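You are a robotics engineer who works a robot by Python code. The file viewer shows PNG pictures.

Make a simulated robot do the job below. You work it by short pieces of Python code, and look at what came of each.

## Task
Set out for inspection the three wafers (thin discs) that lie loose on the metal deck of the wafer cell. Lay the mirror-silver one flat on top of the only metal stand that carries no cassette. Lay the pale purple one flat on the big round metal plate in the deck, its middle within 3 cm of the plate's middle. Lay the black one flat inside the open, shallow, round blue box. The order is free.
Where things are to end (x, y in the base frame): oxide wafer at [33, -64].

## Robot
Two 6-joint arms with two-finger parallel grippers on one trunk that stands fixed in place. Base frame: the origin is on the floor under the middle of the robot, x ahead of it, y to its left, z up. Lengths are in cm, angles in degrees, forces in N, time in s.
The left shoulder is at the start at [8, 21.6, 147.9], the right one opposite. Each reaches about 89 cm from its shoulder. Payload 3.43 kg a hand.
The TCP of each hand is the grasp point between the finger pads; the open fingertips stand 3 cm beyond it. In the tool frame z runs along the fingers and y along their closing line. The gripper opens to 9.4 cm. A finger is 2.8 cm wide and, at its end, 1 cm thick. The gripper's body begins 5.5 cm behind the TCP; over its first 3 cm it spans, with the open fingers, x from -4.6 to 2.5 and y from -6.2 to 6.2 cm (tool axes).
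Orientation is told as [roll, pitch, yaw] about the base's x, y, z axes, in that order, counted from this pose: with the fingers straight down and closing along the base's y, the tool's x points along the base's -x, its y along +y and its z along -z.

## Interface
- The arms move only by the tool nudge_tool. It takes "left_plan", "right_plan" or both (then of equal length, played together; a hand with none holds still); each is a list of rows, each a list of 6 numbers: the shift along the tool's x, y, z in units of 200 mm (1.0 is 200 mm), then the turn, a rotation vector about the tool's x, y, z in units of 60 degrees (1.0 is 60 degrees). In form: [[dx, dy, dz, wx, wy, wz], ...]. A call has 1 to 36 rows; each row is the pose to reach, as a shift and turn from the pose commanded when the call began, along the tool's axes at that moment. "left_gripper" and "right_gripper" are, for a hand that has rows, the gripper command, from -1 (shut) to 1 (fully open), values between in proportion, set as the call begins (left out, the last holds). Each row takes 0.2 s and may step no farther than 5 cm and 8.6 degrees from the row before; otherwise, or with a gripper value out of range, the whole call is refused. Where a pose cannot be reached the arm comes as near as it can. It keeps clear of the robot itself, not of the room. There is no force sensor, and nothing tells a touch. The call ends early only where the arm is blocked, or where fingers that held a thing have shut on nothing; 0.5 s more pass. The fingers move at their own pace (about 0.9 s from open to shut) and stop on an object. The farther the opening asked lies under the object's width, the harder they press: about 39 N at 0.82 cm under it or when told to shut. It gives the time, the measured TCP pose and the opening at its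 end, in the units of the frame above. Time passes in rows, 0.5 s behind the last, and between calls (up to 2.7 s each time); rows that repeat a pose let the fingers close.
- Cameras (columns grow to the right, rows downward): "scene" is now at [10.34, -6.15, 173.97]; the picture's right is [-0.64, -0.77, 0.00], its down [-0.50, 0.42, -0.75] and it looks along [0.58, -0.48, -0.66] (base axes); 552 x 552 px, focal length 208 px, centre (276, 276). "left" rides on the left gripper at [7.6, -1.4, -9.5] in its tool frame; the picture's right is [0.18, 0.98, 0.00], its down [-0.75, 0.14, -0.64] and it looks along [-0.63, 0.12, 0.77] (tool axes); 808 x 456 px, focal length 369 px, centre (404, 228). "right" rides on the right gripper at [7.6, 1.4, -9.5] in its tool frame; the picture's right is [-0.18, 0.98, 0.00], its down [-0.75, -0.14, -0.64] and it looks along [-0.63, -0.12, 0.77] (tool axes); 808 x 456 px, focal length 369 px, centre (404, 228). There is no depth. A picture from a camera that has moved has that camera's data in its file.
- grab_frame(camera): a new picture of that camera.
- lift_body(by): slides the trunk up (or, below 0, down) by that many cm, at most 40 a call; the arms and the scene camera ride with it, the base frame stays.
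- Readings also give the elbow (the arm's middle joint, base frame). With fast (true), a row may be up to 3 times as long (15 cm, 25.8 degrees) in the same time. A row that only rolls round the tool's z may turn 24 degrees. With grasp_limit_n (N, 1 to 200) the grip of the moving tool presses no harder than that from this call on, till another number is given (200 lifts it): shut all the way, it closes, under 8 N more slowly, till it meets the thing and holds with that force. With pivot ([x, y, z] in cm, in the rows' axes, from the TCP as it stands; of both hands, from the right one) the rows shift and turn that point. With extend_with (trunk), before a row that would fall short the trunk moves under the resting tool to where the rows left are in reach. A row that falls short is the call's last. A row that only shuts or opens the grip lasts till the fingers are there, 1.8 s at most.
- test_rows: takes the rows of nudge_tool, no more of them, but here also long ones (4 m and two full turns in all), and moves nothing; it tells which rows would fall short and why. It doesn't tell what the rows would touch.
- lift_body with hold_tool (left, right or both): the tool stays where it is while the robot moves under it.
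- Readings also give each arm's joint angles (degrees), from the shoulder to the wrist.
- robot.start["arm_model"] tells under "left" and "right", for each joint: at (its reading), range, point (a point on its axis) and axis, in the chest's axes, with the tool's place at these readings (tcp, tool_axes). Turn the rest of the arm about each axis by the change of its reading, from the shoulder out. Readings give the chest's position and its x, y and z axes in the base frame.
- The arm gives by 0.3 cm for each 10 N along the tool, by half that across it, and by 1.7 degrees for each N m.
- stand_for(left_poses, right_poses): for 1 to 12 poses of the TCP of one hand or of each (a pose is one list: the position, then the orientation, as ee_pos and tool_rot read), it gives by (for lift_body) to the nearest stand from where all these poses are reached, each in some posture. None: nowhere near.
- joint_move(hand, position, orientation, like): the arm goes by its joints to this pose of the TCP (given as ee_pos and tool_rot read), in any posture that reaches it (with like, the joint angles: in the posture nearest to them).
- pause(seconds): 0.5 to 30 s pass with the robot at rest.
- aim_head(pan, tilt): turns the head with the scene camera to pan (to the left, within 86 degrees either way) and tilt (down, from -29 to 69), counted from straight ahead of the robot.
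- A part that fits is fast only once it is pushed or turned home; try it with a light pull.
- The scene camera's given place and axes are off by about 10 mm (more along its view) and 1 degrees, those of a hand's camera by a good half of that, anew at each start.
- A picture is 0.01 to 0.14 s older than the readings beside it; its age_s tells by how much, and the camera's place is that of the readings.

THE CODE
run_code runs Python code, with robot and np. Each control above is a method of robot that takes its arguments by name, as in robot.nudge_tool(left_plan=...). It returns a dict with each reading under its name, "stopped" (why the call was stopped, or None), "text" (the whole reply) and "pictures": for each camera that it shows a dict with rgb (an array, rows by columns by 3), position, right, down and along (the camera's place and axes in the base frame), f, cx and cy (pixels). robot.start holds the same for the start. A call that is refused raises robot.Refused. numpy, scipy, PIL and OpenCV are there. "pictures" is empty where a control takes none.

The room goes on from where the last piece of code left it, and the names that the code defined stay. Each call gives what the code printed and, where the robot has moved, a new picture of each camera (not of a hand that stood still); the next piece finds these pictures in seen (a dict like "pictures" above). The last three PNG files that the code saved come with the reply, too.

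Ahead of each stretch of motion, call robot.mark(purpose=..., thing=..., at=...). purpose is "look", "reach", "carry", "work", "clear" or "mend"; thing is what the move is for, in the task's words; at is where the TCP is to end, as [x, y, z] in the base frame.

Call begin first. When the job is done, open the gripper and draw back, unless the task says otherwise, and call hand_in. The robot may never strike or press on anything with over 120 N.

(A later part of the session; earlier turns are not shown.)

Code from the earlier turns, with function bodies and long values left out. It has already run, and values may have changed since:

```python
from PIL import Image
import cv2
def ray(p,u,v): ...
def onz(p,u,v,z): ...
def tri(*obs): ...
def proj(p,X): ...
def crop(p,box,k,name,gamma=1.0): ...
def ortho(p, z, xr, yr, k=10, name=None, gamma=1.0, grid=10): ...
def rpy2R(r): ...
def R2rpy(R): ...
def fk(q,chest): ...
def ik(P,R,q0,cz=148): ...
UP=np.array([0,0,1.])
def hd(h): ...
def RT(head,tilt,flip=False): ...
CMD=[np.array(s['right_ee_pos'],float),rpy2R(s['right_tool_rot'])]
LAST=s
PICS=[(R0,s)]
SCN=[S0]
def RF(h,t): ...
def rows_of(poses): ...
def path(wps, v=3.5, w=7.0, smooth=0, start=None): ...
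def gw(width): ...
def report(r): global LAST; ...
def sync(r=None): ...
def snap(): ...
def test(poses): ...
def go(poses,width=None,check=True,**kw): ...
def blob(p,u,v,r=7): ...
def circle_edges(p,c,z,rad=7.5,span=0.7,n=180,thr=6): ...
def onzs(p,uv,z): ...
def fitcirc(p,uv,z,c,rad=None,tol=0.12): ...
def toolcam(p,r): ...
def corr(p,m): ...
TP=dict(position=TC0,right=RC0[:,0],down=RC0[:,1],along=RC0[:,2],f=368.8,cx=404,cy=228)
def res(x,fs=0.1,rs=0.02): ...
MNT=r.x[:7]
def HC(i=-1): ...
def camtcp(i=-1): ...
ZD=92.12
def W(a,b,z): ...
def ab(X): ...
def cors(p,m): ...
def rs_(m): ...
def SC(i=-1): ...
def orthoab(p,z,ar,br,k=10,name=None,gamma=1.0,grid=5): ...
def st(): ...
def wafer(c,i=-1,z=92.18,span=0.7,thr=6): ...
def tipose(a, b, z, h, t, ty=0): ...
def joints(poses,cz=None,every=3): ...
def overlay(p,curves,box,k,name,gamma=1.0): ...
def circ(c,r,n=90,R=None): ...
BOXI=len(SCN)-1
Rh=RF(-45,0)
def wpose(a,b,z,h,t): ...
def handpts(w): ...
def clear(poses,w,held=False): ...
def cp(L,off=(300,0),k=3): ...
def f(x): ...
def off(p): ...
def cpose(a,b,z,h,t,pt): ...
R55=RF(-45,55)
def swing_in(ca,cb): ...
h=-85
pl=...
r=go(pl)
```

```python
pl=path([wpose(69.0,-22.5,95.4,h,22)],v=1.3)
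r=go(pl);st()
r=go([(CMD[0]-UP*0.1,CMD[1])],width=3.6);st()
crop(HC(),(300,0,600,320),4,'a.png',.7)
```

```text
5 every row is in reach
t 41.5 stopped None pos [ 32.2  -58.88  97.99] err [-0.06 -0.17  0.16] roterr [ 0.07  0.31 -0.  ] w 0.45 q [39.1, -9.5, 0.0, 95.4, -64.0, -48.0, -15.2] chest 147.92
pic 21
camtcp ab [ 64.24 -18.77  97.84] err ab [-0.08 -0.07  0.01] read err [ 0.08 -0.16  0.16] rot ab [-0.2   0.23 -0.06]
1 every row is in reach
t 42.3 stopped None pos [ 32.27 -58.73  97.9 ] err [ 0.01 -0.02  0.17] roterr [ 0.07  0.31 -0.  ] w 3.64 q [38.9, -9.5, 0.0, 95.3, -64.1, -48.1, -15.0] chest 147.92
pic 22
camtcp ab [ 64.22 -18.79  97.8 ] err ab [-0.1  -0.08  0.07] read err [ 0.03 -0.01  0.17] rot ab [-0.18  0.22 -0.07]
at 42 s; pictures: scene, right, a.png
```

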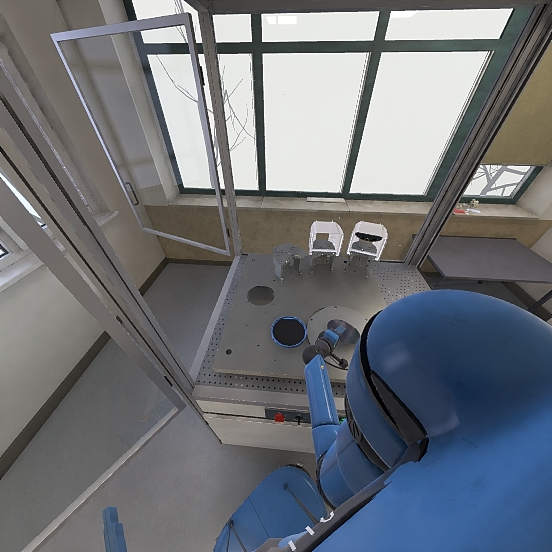

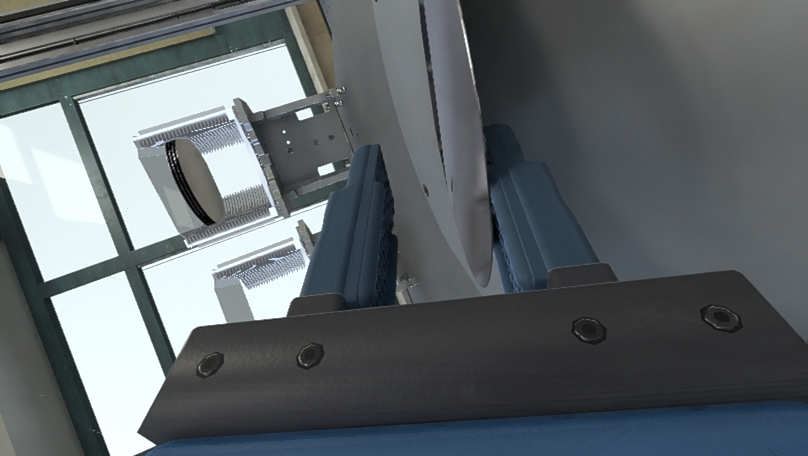

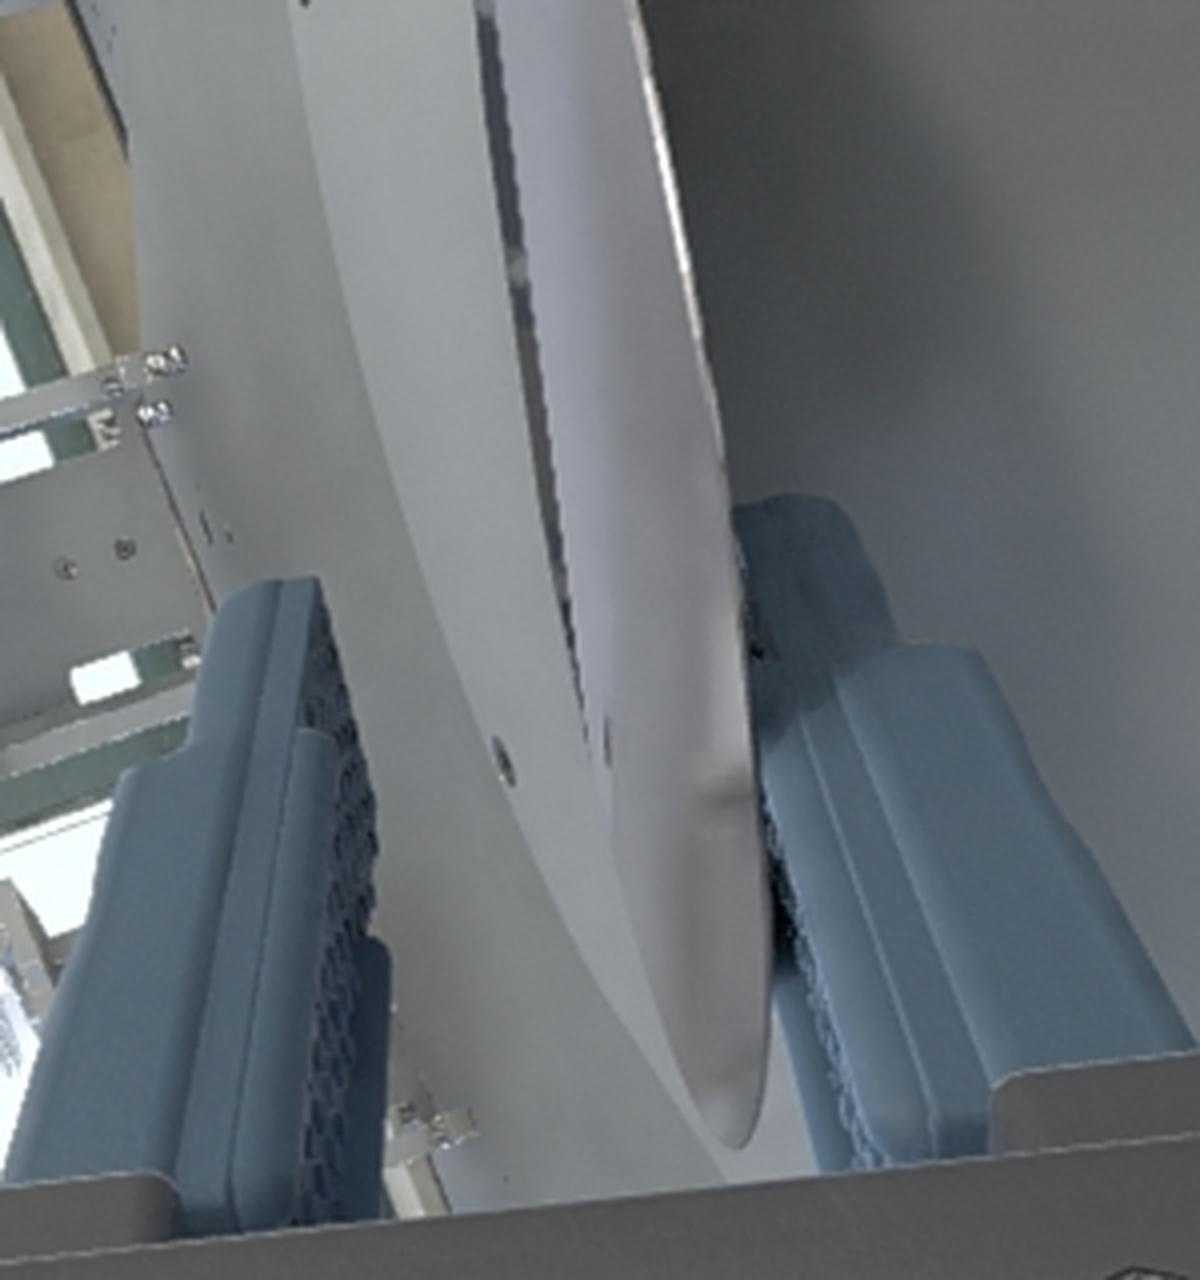

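```python
ps=SC(BOXI)
for uv,abz in[((426,190),(84.05,-21.4)),((376.2,0),(77.3,-35.2))]:
    X,e=tri((HC(),*uv),(ps,*proj(ps,W(*abz,ZD))));print(ab(X),e)
edge=cp([(289,0),(310,150),(346,300),(388,460),(440,630),(500,780),(570,930),(650,1070),(725,1178)],(300,0),4)
for z in(92.15,92.4,92.65):
    X=ab(onzs(HC(),edge,z));c=np.array([68.75-(z-ZD)*.69,-22.6+(z-ZD)*.3]);print(z,np.linalg.norm(X[:,:2]-c,axis=1))
orthoab(ps,ZD,(48,90),(-42,0),25,'a.png',.9);
```

```text
[ 83.59 -21.34  92.68] [0.09919221285407233, 0.0991922128540773]
[ 76.91 -34.76  92.75] [0.1861760786475831, 0.18617607864759447]
92.15 [17.64 18.06 17.82 17.88 18.16 17.98 17.82 17.43 16.95]
92.4 [16.95 17.33 17.07 17.11 17.37 17.2  17.07 16.72 16.29]
92.65 [16.26 16.6  16.32 16.34 16.59 16.43 16.32 16.02 15.63]
at 42 s; pictures: a.png
```

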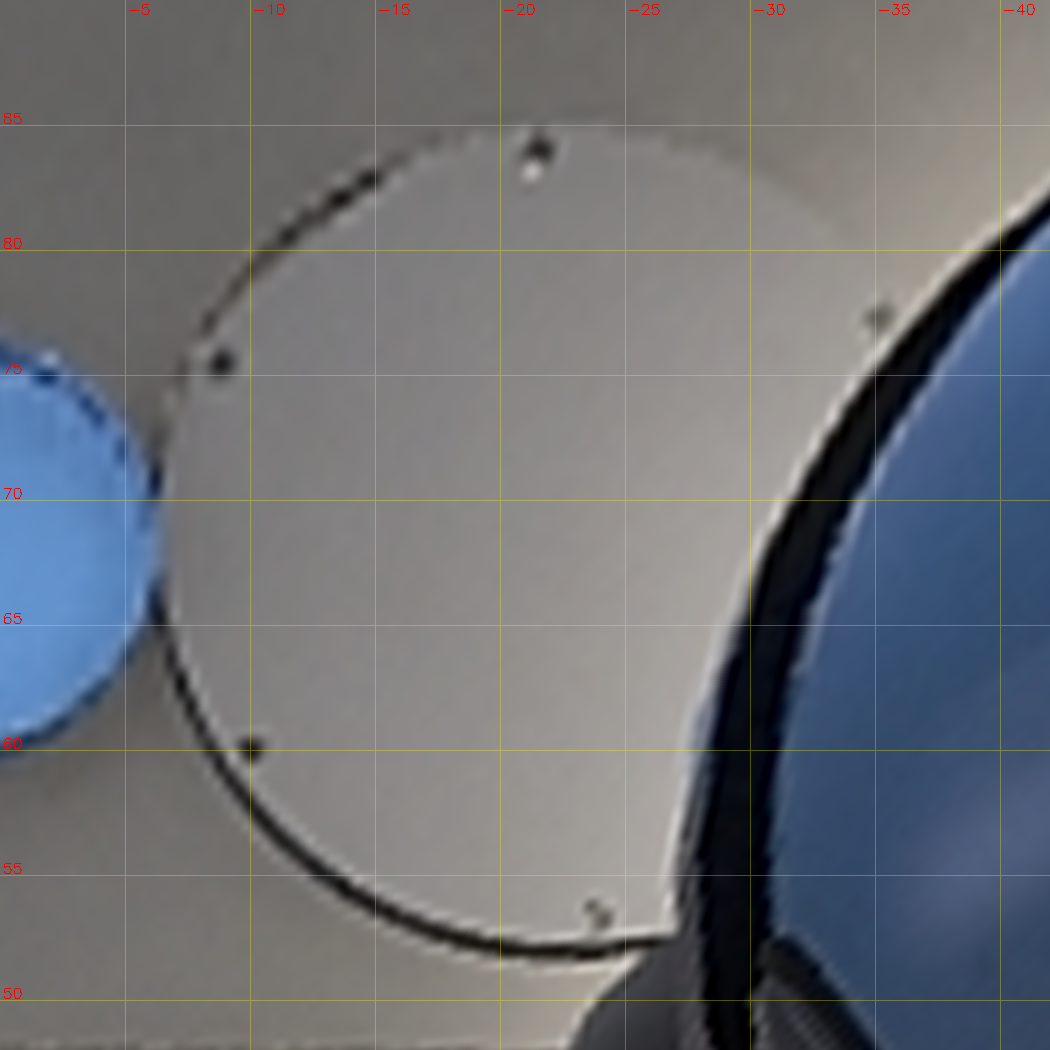

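```python
CP=[0,1.7,-1.0]
c0=ab(CMD[0]+CMD[1]@CP);print(c0)
pl=path([cpose(c0[0],c0[1],c0[2]+(96.8-c0[2])*f,h,22+28*f,CP) for f in(.25,.5,.75,1)],w=6)
pl+=path([(pl[-1][0]-hd(h)*3.9,pl[-1][1])],v=0.6,start=pl[-1])
clear(pl,3.6)
robot.mark(purpose='clear',thing='pale purple wafer',at=list(pl[-1][0]))
r=go(pl);st()
orthoab(HC(),92.75,(48,90),(-42,0),25,'a.png',.9);wafer((68.5,-22.2),z=92.75,thr=3);
```

```text
[ 63.12 -17.7   96.53]
clear [1.7 1.5 1.3 1.1 0.9 0.8 0.8 0.8 0.8 0.8 0.8 0.8 0.8 0.8 0.8]
15 every row is in reach
t 45.8 stopped None pos [ 31.85 -55.03  97.11] err [-0.1   0.17 -0.02] roterr [-0.41  0.06  0.1 ] w 3.63 q [41.8, -8.2, 0.0, 107.0, -28.3, -69.6, -43.9] chest 147.92
pic 23
camtcp ab [ 61.38 -16.46  97.21] err ab [-0.25 -0.01  0.08] read err [-0.19  0.05 -0.02] rot ab [-0.41 -0.12  0.07]
wafer ab [ 68.38 -22.07] r 7.816 n 18 sd 0.026 z for r=7.48 93.25
at 46 s; pictures: scene, right, a.png
```

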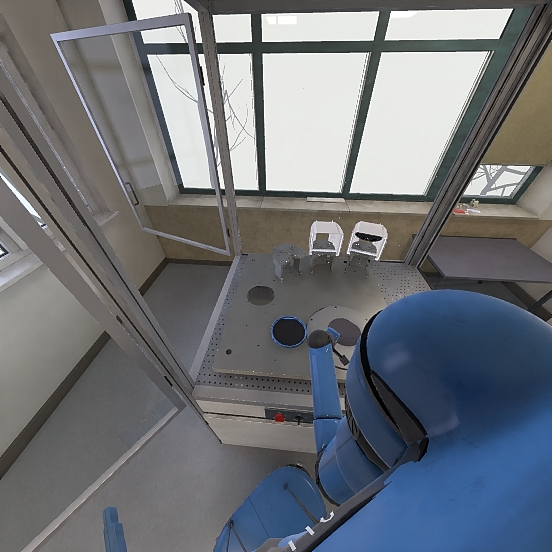

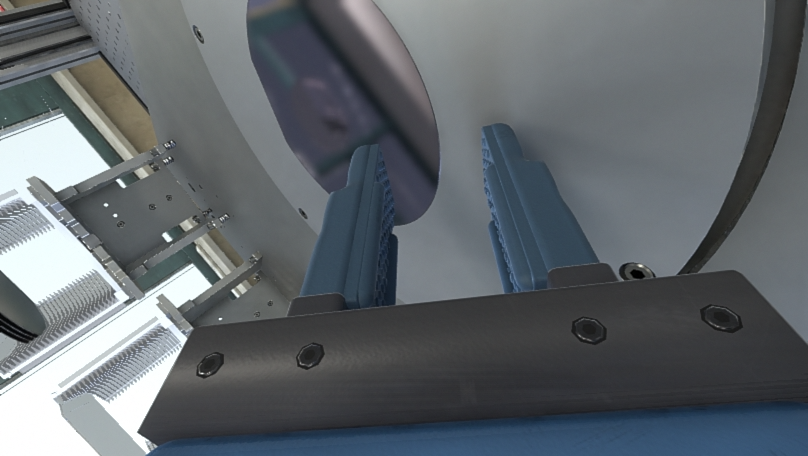

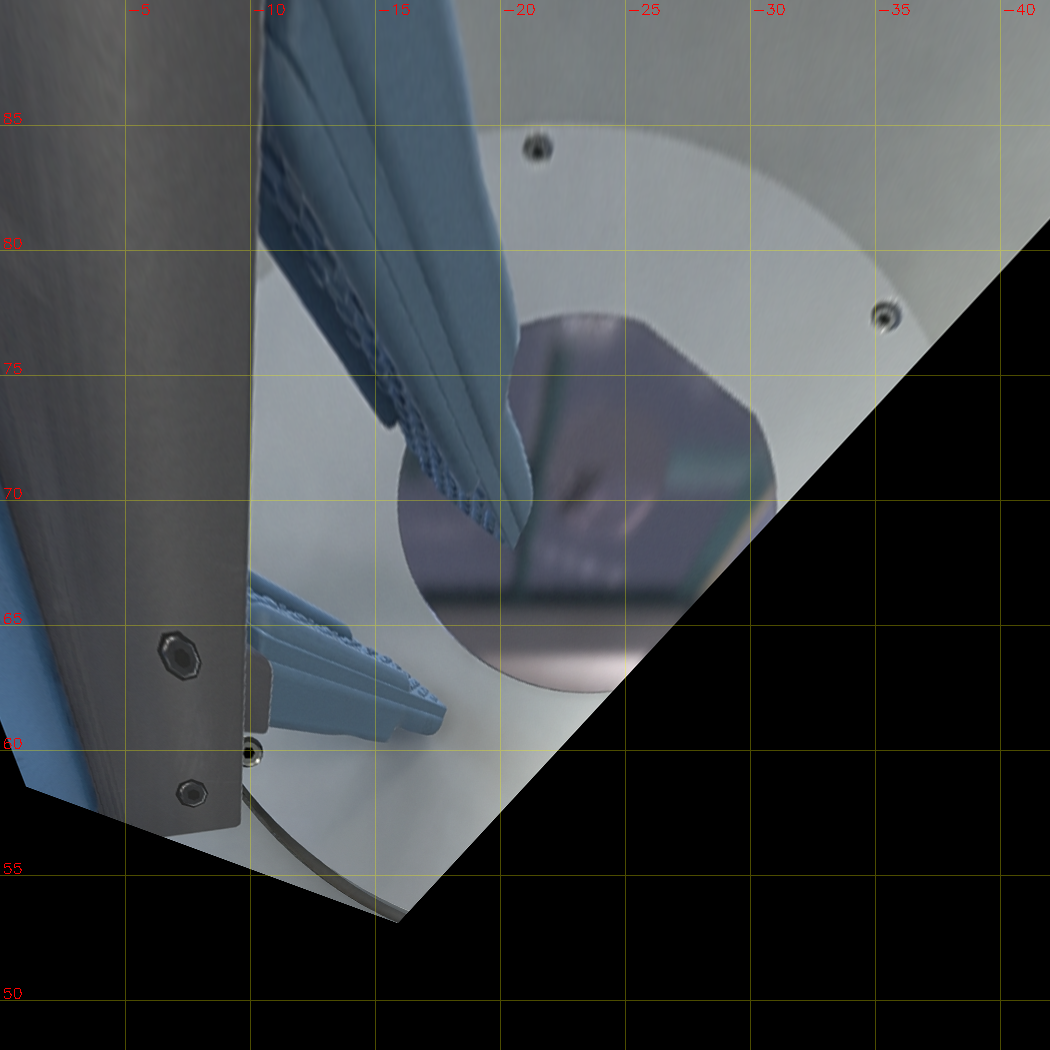

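```python
x,_=wafer((69.9,-23.45),z=92.75,thr=3)
p9=HC(9)
for nm,uv,abz in[('corner',(200+450/7,737/7),(118.6,8.3)),('leftcorner',(200+497/7,810/7),(125.5,14.3))]:
    X,e=tri((p9,*uv),(ps,*proj(ps,W(*abz,ZD))));print(nm,ab(X),e)
print(ab(p9['position']))
avg=dict(SC(BOXI));avg['rgb']=np.mean([q['rgb'] for q in SCN[:17]],0).astype(np.uint8)
im=orthoab(avg,104.6,(92,130),(-18,20),30,None,1,grid=0)
im=np.clip((im.astype(float)-50)*2.8,0,255).astype(np.uint8);Image.fromarray(im).save('a.png')
def upright(p,X,half,k):
    d=X-p['position'];D=np.linalg.norm(d);d/=D;r_=np.cross(d,UP);r_/=np.linalg.norm(r_);u_=np.cross(r_,d)
    g=np.arange(-half,half,1/k);U,V=np.meshgrid(g,g)
    P=X+U[...,None]*r_-V[...,None]*u_
    uv=proj(p,P.reshape(-1,3)).reshape(len(g),len(g),2).astype(np.float32)-.5
    a=(255*(p['rgb']/255.)**.75).astype(np.uint8)
    return cv2.remap(a,uv[...,0].copy(),uv[...,1].copy(),cv2.INTER_CUBIC)
X=W(108,5,101)
Image.fromarray(np.vstack([np.hstack([upright(HC(i),X,13,28) for i in ii]) for ii in((9,12),(13,14))])).save('b.png')
Image.fromarray(np.hstack([upright(HC(i),W(108,-37,103),13,30) for i in (20,23)])).save('c.png')
```

```text
wafer ab [ 69.88 -23.47] r 7.597 n 168 sd 0.023 z for r=7.48 92.93
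corner [ 97.79   7.47 108.06] [0.23908352413671224, 0.23908352413671397]
leftcorner [103.87  11.58 108.04] [0.5731040931590795, 0.5731040931590693]
[ 51.69  -5.56 104.63]
at 46 s; pictures: a.png, b.png, c.png
```

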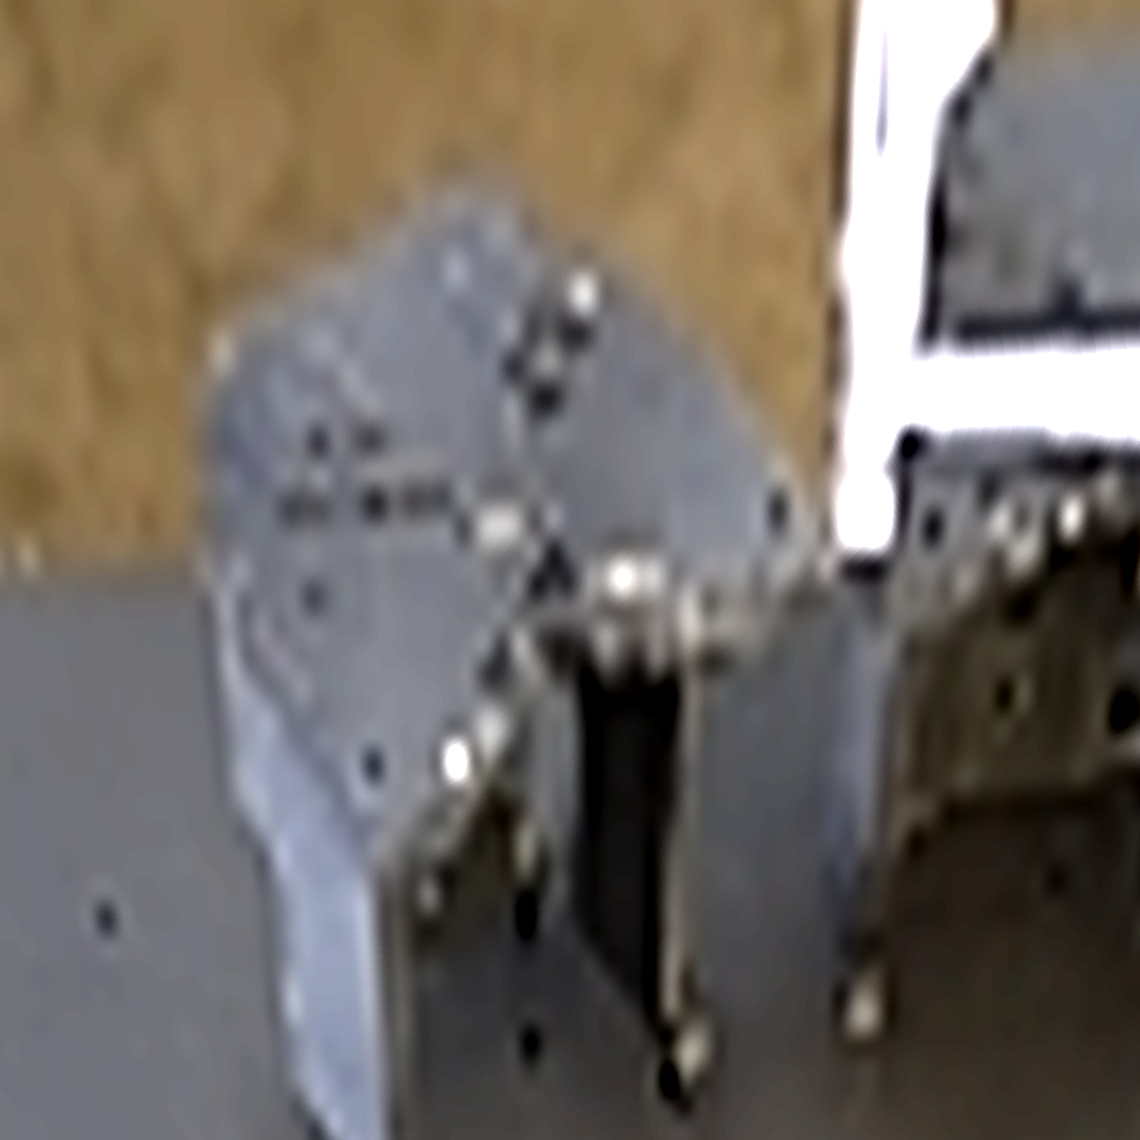

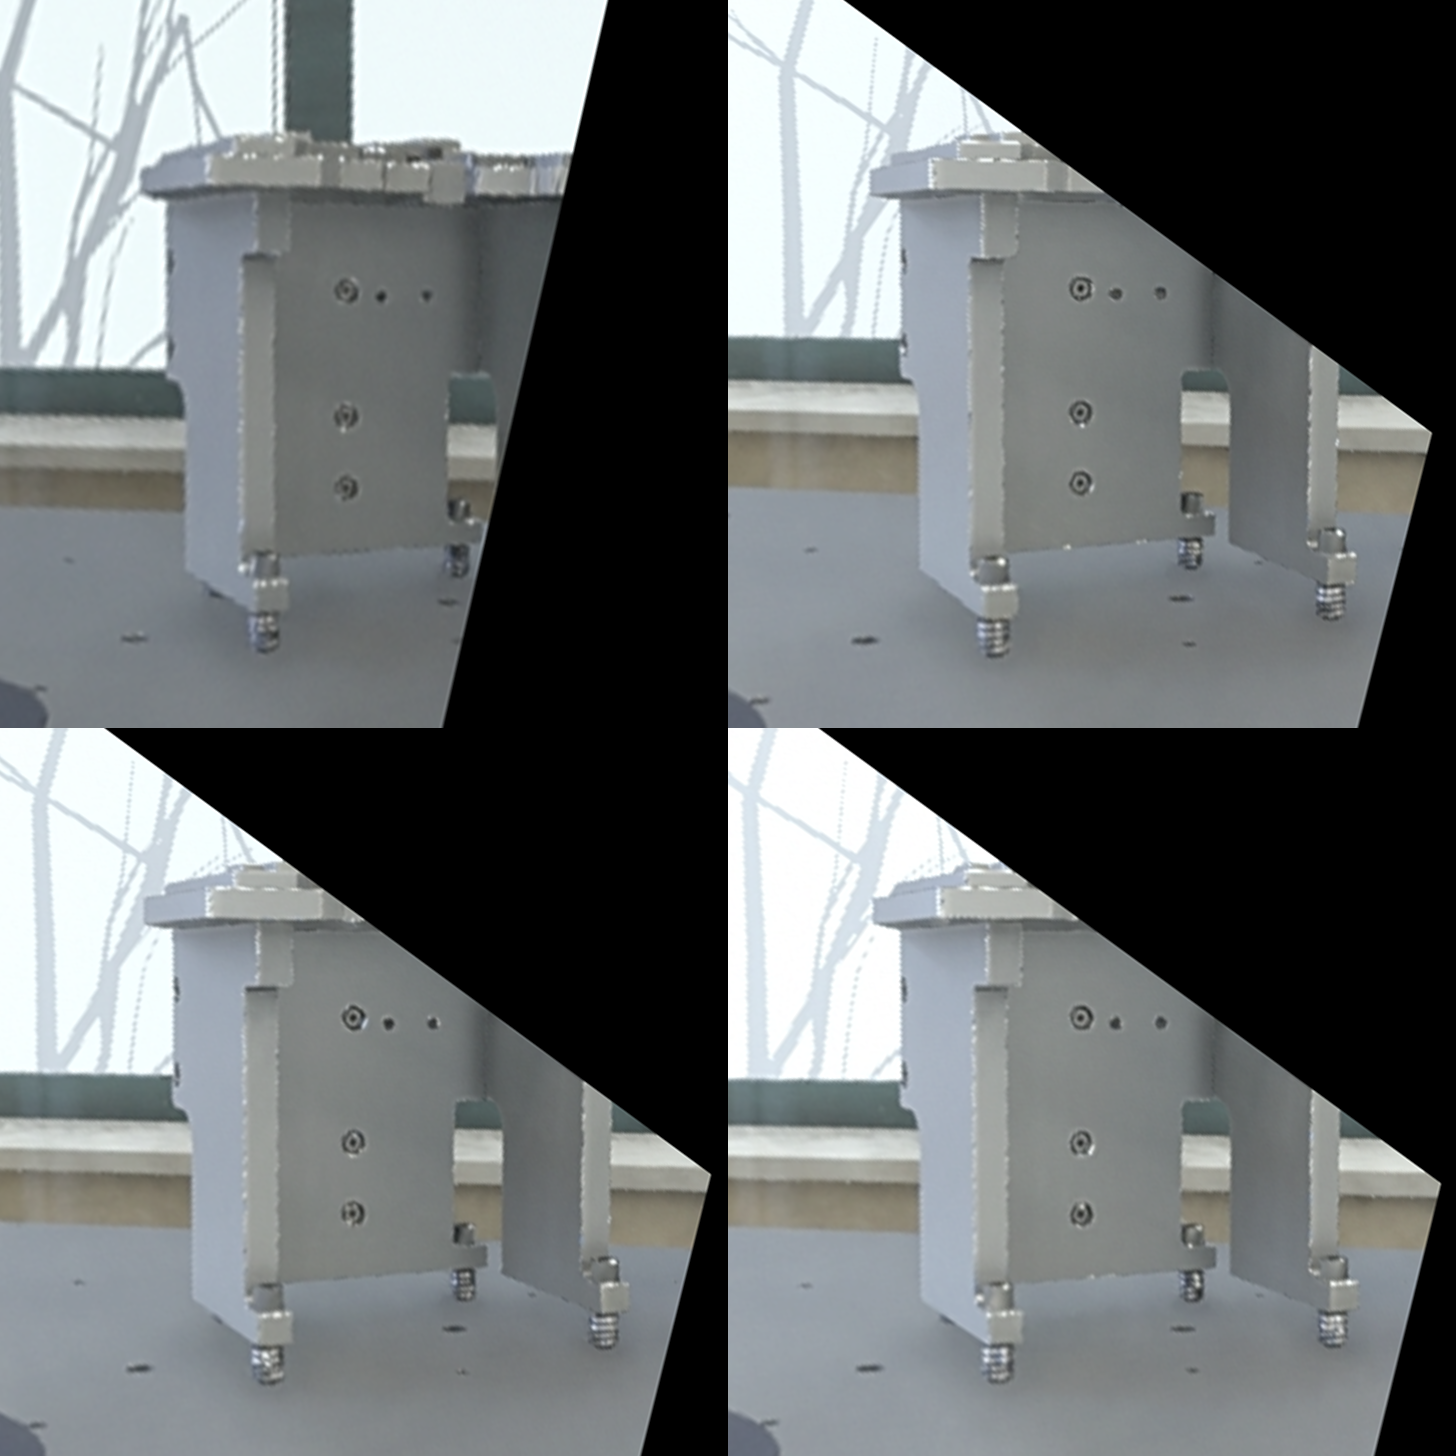

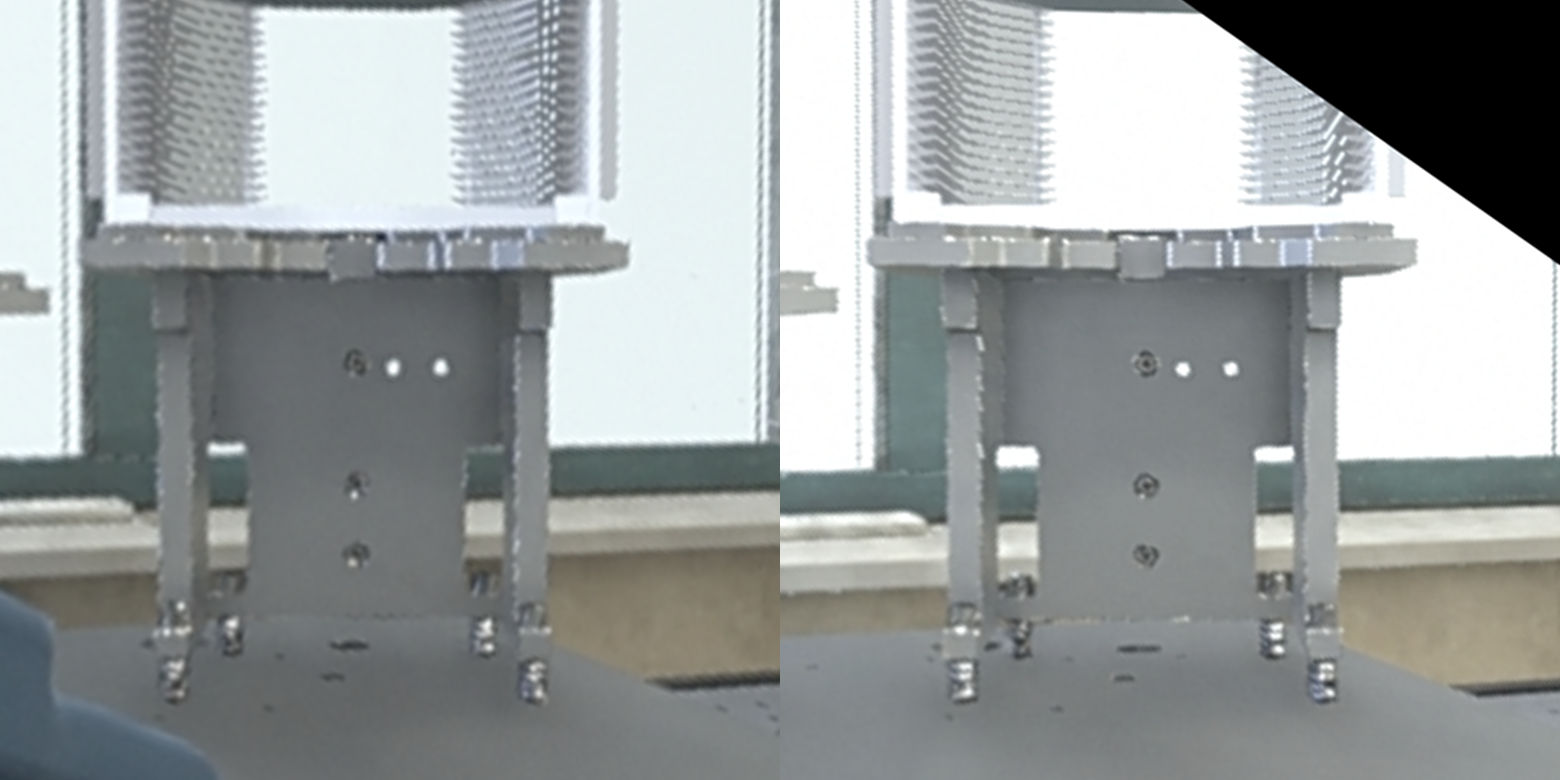

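```python
STP=np.array([W(a,b,108.05) for a,b in[(97.5,7.3),(105.9,-7.2),(105,12.3),(113.1,12.3),(118.1,3.9),(108,4)]])
tc=corr(TP,MNT)
def view(pose,X):
    P,R=pose;return proj(tc,(X-P)@R)
for a,b,z,hh,t in[(80,0,116,-70,50),(80,0,116,-70,35),(84,5,117,-70,40),(84,5,117,-80,40),(86,9,117,-80,45),(86,9,117,-70,45),(91,17.9,117,-75,50),(91,17.9,117,-85,50)]:
    print(a,b,z,hh,t,view((W(a,b,z),RF(hh,t)),STP).round(0).tolist())
for cz in(131,128):
    print('chest',cz)
    joints([(W(91,17.9,95.7),R55),(W(80,18.5,95.7),R55),(W(70,18.5,95.7),R55),(W(60,18.5,95.7),R55),(W(51.6,18,95.7),R55),tipose(52.2,18,95.2,-45,52),tipose(44,18,95.8,-45,28),tipose(41.4,18,92.3,-45,0),(W(44.2,18,92.3),Rh),wpose(52,18,100,-45,5),wpose(65,15,108,-45,10),wpose(85,10,114,-40,10),wpose(108,4,113,-30,10),wpose(108,4,108.7,-30,0),wpose(107,4,107,-30,45)],cz,1)
```

```text
80 0 116 -70 50 [[397.0, 246.0], [271.0, 124.0], [380.0, 283.0], [345.0, 278.0], [293.0, 226.0], [326.0, 222.0]]
80 0 116 -70 35 [[440.0, 235.0], [342.0, 99.0], [423.0, 268.0], [394.0, 256.0], [354.0, 198.0], [381.0, 200.0]]
84 5 117 -70 40 [[436.0, 180.0], [312.0, 35.0], [414.0, 230.0], [379.0, 227.0], [331.0, 167.0], [363.0, 157.0]]
84 5 117 -80 40 [[453.0, 206.0], [329.0, 86.0], [438.0, 262.0], [404.0, 264.0], [355.0, 209.0], [383.0, 194.0]]
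86 9 117 -80 45 [[423.0, 156.0], [282.0, 42.0], [411.0, 229.0], [377.0, 239.0], [321.0, 186.0], [349.0, 161.0]]
86 9 117 -70 45 [[411.0, 129.0], [264.0, -20.0], [390.0, 199.0], [352.0, 203.0], [296.0, 142.0], [330.0, 122.0]]
91 17.9 117 -75 50 [[361.0, -25.0], [169.0, -161.0], [353.0, 111.0], [314.0, 144.0], [245.0, 85.0], [272.0, 27.0]]
91 17.9 117 -85 50 [[360.0, 17.0], [196.0, -63.0], [367.0, 144.0], [336.0, 182.0], [271.0, 135.0], [289.0, 79.0]]
chest 131
0 [ 20.  57.   0.  35. -16. -61. -61.] 0.0 elbow ab [ 50.   4. 115.] wrist ab [ 79.  18. 112.]
1 [ 14.  36.   0.  76. -17. -82. -61.] 0.0 elbow ab [ 42.   3. 104.] wrist ab [ 68.  19. 112.]
2 [  8.  23.   0.  98. -20. -92. -59.] 0.0 elbow ab [35.  1. 99.] wrist ab [ 58.  19. 112.]
3 [  -1.   13.    0.  114.  -25. -100.  -54.] 0.0 elbow ab [29. -1. 96.] wrist ab [ 48.  19. 112.]
4 [ -11.    5.    0.  125.  -29. -106.  -49.] 0.0 elbow ab [25. -4. 95.] wrist ab [ 40.  18. 112.]
5 [ -14.    4.    0.  128.  -33. -107.  -49.] 0.0 elbow ab [24. -4. 95.] wrist ab [ 38.  18. 114.]
6 [-40.  -9.   0. 128. -63. -99. -28.] 0.0 elbow ab [ 21. -11.  95.] wrist ab [ 23.  18. 107.]
7 [-51. -12.   0. 104. -90. -96.  -2.] 0.0 elbow ab [ 21. -14.  95.] wrist ab [18. 18. 92.]
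8 [-39. -12.   0. 104. -90. -84.  -2.] 0.0 elbow ab [ 21. -14.  95.] wrist ab [24. 18. 92.]
9 [-36. -11.   0. 121. -82. -84. -21.] 0.0 elbow ab [ 20. -13.  95.] wrist ab [ 25.  18. 102.]
10 [-10.  -0.   0. 131. -58. -71. -49.] 0.0 elbow ab [23. -7. 95.] wrist ab [ 38.  15. 113.]
11 [ 20.  21.   0. 115. -23. -58. -74.] 0.0 elbow ab [36. -3. 99.] wrist ab [ 59.   8. 119.]
12 [  39.   51.    0.   58.   18.  -30. -107.] 0.0 elbow ab [ 51.  -6. 111.] wrist ab [ 82.  -3. 118.]
13 [  39.   48.    0.   47.   59.  -10. -149.] 0.0 elbow ab [ 50.  -6. 109.] wrist ab [ 82.  -3. 109.]
14 [  38.   78.    0.   17.    7.  -51. -100.] 0.0 elbow ab [ 57.  -5. 127.] wrist ab [ 89.  -1. 126.]
chest 128
0 [ 20.  57.   0.  41. -15. -67. -63.] 0.0 elbow ab [ 50.   4. 112.] wrist ab [ 79.  18. 112.]
1 [ 14.  37.   0.  79. -17. -86. -63.] 0.0 elbow ab [ 42.   3. 102.] wrist ab [ 68.  19. 112.]
2 [  8.  25.   0. 101. -20. -96. -61.] 0.0 elbow ab [36.  2. 97.] wrist ab [ 58.  19. 112.]
3 [  -1.   15.    0.  117.  -25. -105.  -57.] 0.0 elbow ab [30. -0. 94.] wrist ab [ 48.  19. 112.]
4 [ -11.    8.    0.  128.  -30. -111.  -52.] 0.0 elbow ab [26. -3. 93.] wrist ab [ 40.  18. 112.]
5 [ -14.    7.    0.  131.  -35. -112.  -52.] 0.0 elbow ab [25. -2. 93.] wrist ab [ 38.  18. 114.]
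6 [ -40.   -6.    0.  132.  -64. -102.  -33.] 0.0 elbow ab [ 21. -10.  92.] wrist ab [ 23.  18. 107.]
7 [-51. -12.   0. 110. -91. -96.  -8.] 0.0 elbow ab [ 21. -14.  92.] wrist ab [18. 18. 92.]
8 [-39. -12.   0. 110. -89. -84.  -8.] 0.0 elbow ab [ 21. -14.  92.] wrist ab [24. 18. 92.]
9 [-36.  -9.   0. 126. -82. -85. -27.] 0.0 elbow ab [ 21. -12.  92.] wrist ab [ 25.  18. 102.]
10 [-10.   3.   0. 134. -56. -75. -55.] 0.0 elbow ab [24. -5. 92.] wrist ab [ 38.  15. 113.]
11 [ 20.  24.   0. 116. -22. -63. -76.] 0.0 elbow ab [38. -2. 97.] wrist ab [ 59.   8. 119.]
12 [  39.   52.    0.   60.   16.  -34. -105.] 0.0 elbow ab [ 52.  -6. 109.] wrist ab [ 82.  -3. 118.]
13 [  39.   48.    0.   52.   41.  -14. -130.] 0.0 elbow ab [ 50.  -6. 107.] wrist ab [ 82.  -3. 109.]
14 [ 38.  78.   0.  21.   7. -55. -99.] 0.0 elbow ab [ 57.  -5. 124.] wrist ab [ 89.  -1. 126.]
at 46 s; pictures: none, as the robot has not moved
```

```python
from matplotlib.path import Path as MP
```

```text
Traceback (most recent call last):
  File "code36", line 2, in <module>
    from matplotlib.path import Path as MP
ModuleNotFoundError: No module named 'matplotlib'
at 46 s; pictures: none, as the robot has not moved
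```

```python
VIS=np.array([(0,0),(808,0),(808,270),(570,268),(520,150),(490,120),(365,140),(340,190),(320,300),(190,325),(130,456),(0,456)],np.float32)
out=[]
for f_ in(.7,.8,.9,1):
  for hh in(-60,-70,-80):
    for t in(45,50,55,60):
      for z in(114,117):
        a,b=61.4+f_*(91-61.4),-16.5+f_*(17.9+16.5)
        uv=view((W(a,b,z),RF(hh,t)),STP)
        m=min(cv2.pointPolygonTest(VIS,(float(u),float(v)),True) for u,v in uv)
        out.append((round(m),round(a,1),round(b,1),z,hh,t))
print(sorted(out)[::-1][:12])
```

```text
[(22, 82.1, 7.6, 114, -70, 60), (8, 82.1, 7.6, 114, -70, 55), (5, 82.1, 7.6, 117, -70, 60), (2, 85.1, 11.0, 114, -80, 60), (-1, 88.0, 14.5, 114, -80, 60), (-6, 85.1, 11.0, 114, -70, 60), (-6, 82.1, 7.6, 114, -70, 50), (-10, 85.1, 11.0, 114, -80, 55), (-10, 82.1, 7.6, 117, -70, 55), (-11, 88.0, 14.5, 114, -80, 55), (-12, 88.0, 14.5, 117, -80, 60), (-13, 82.1, 7.6, 114, -60, 60)]
at 46 s; pictures: none, as the robot has not moved
```

```python
T=W(82.1,7.6,116)
pl=path([(CMD[0]+W(0.3,1.2,3),CMD[1]),(T,RF(-70,60))],v=3.8,smooth=1)
robot.mark(purpose='reach',thing='mirror-silver wafer',at=list(W(91,17.9,96)))
r=go(pl,width=2.6);st()
STI=len(PICS)-1
orthoab(HC(),108.05,(92,124),(-12,20),36,'a.png',.8,grid=2);print(ab(HC()['position']))
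Image.fromarray(upright(HC(),W(107,3,106),13,50)).save('b.png')
orthoab(SC(),92.7,(48,90),(-42,14),22,'c.png',.9);
```

```text
12 every row is in reach
t 48.4 stopped None pos [ 63.38 -52.33 116.02] err [-0.05  0.35  0.02] roterr [-0.35  0.09  0.1 ] w 2.62 q [22.2, 39.9, 0.0, 77.5, -22.2, -95.6, -48.7] chest 147.92
pic 24
camtcp ab [ 81.77   7.65 116.11] err ab [-0.33  0.05  0.11] read err [-0.28  0.21  0.02] rot ab [-0.32 -0.17 -0.04]
[ 73.85   3.02 124.37]
at 48 s; pictures: scene, right, a.png, b.png, c.png
```

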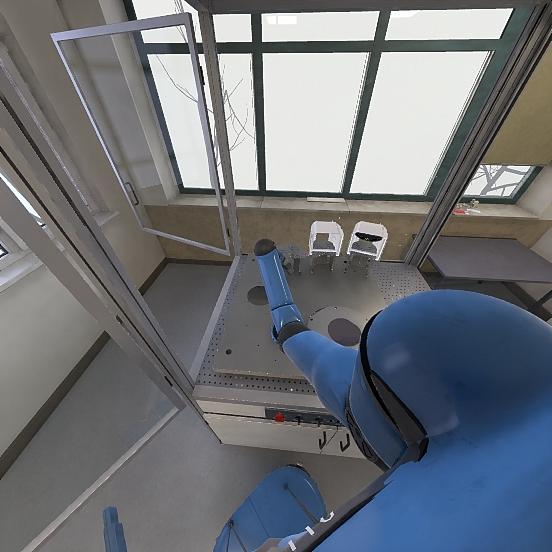

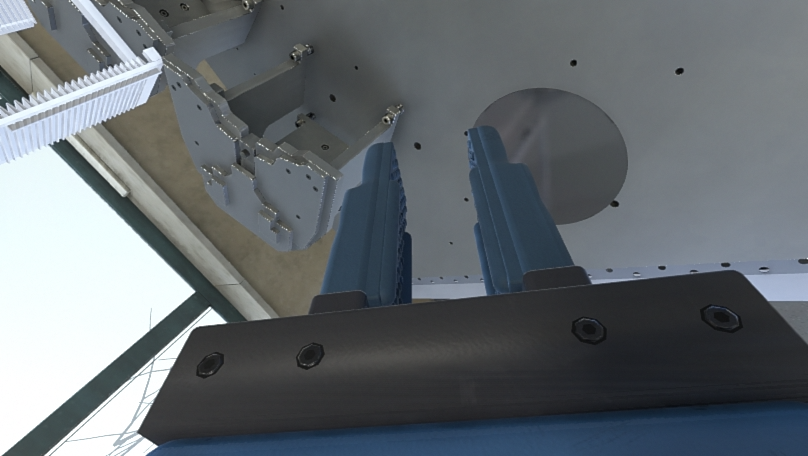

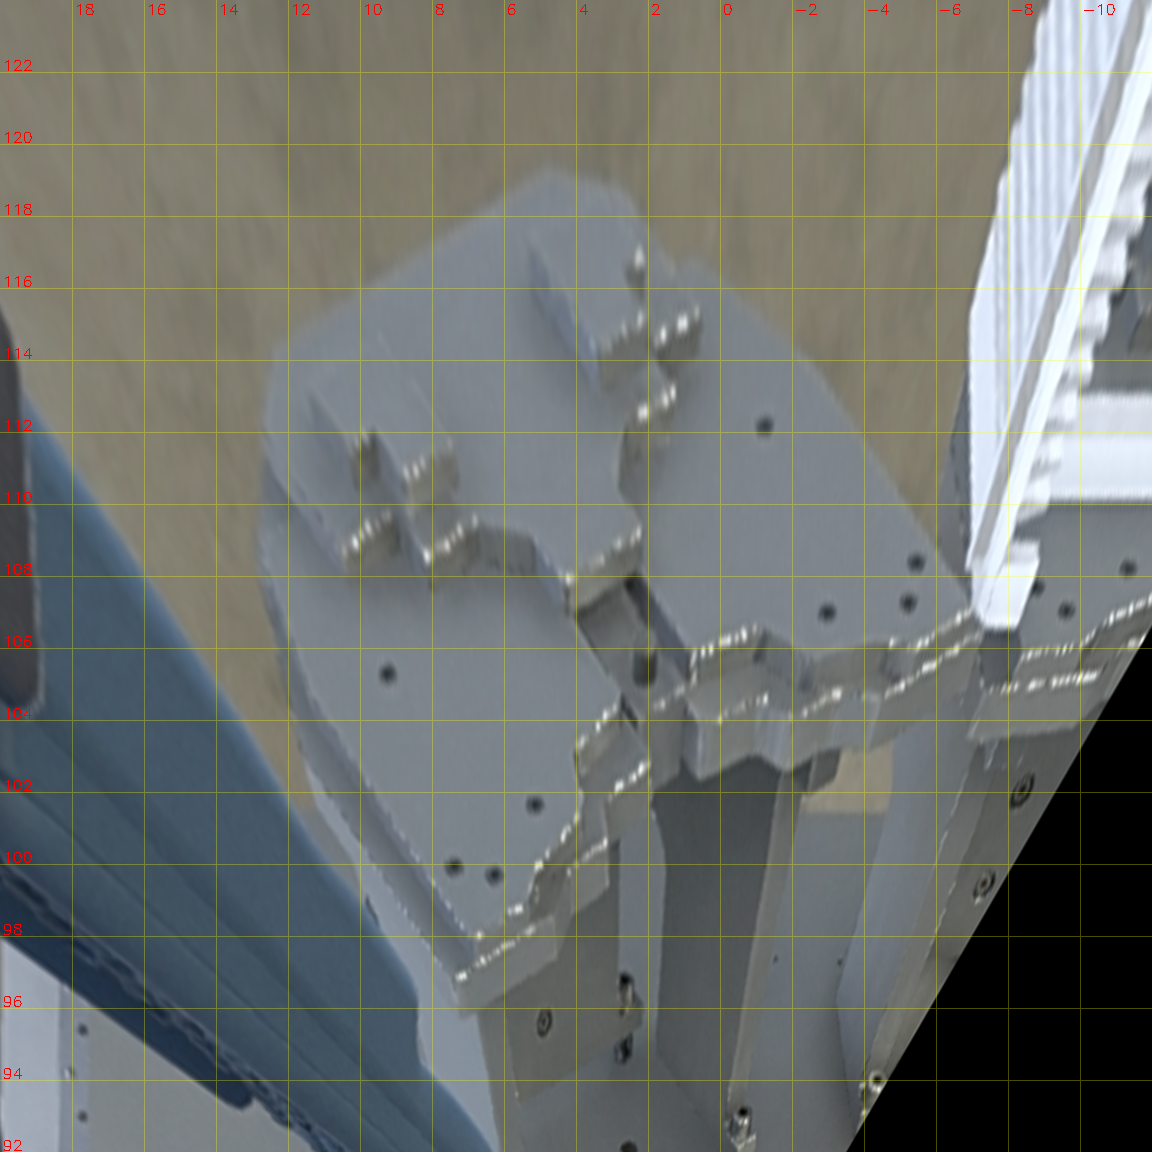

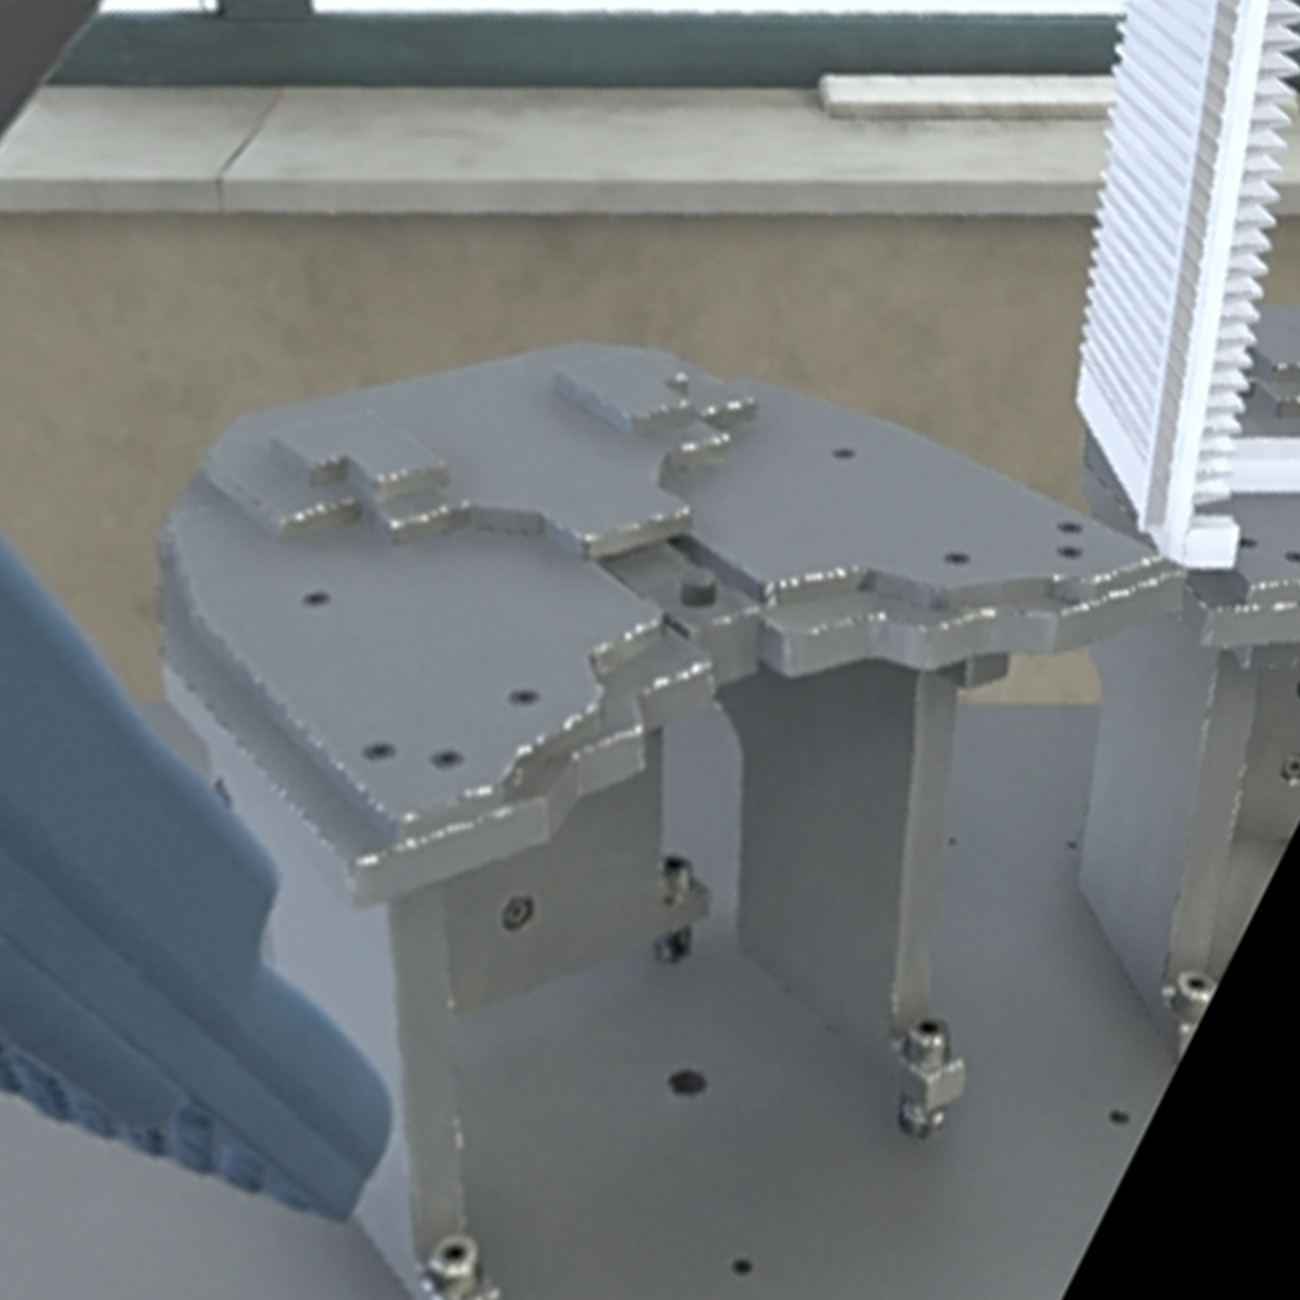

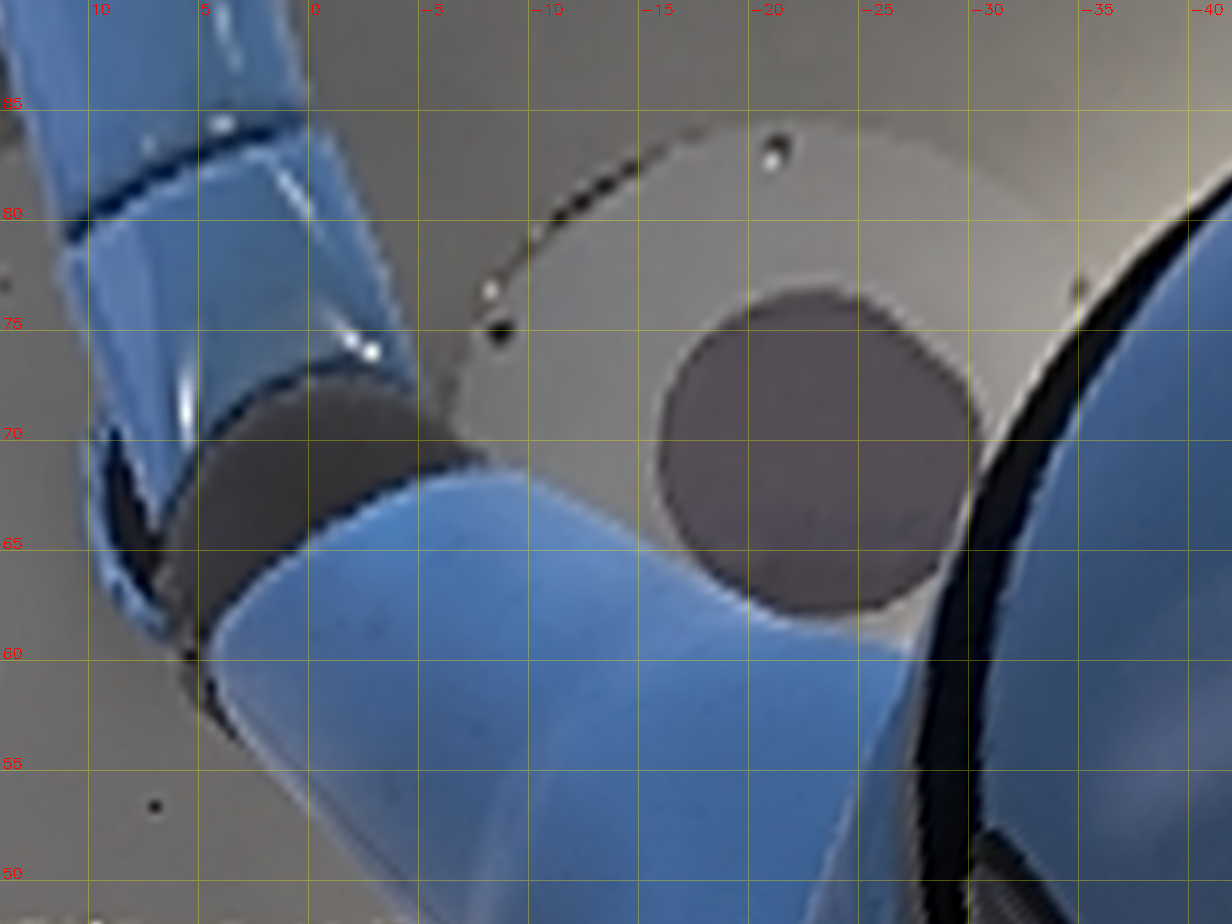

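```python
z0=LAST['chest position'][2]
r=robot.lift_body(by=-17)
CMD[0]=CMD[0]+UP*(r['chest position'][2]-z0);report(r);snap();st();print(r['text'])
wafer((89.9,17.9));
```

```text
t 51.1 stopped None pos [ 63.33 -52.47  99.24] err [-0.1   0.21  0.2 ] roterr [-0.32 -0.01  0.1 ] w 2.62 q [22.2, 39.9, 0.0, 77.7, -22.1, -95.7, -48.8] chest 130.96
pic 25
camtcp ab [81.9   7.64 99.2 ] err ab [-0.2   0.04  0.16] read err [-0.22  0.08  0.2 ] rot ab [-0.3  -0.26 -0.01]
time: 51.1
left_ee_pos: [28.5, 21.7, 100.32]
left_tool_rot: [0.4, -88.8, -0.4]
left_width: 9.38
left_joint angles: [0.0, -62.2, 0.0, 140.4, 0.5, 10.6, -0.5]
left_elbow: [-22.21, 21.51, 110.58]
right_ee_pos: [63.33, -52.47, 99.24]
right_tool_rot: [-30.3, 0.1, 20.1]
right_width: 2.62
right_joint angles: [22.2, 39.9, 0.0, 77.7, -22.1, -95.7, -48.8]
right_elbow: [32.0, -31.4, 105.45]
trunk travel left (down, up): [-64.1, 19.9]
chest position: [-0.0, -0.1, 130.96]
chest axes: [[1.0, 0.0, 0.0001], [0.0, 1.0, 0.0], [-0.0001, 0.0, 1.0]]
head pan, tilt: [-40.1, 41.2]
wafer ab [89.9  17.62] r 7.265 n 47 sd 0.022 z for r=7.48 91.73
at 51 s; pictures: scene, right, left
```

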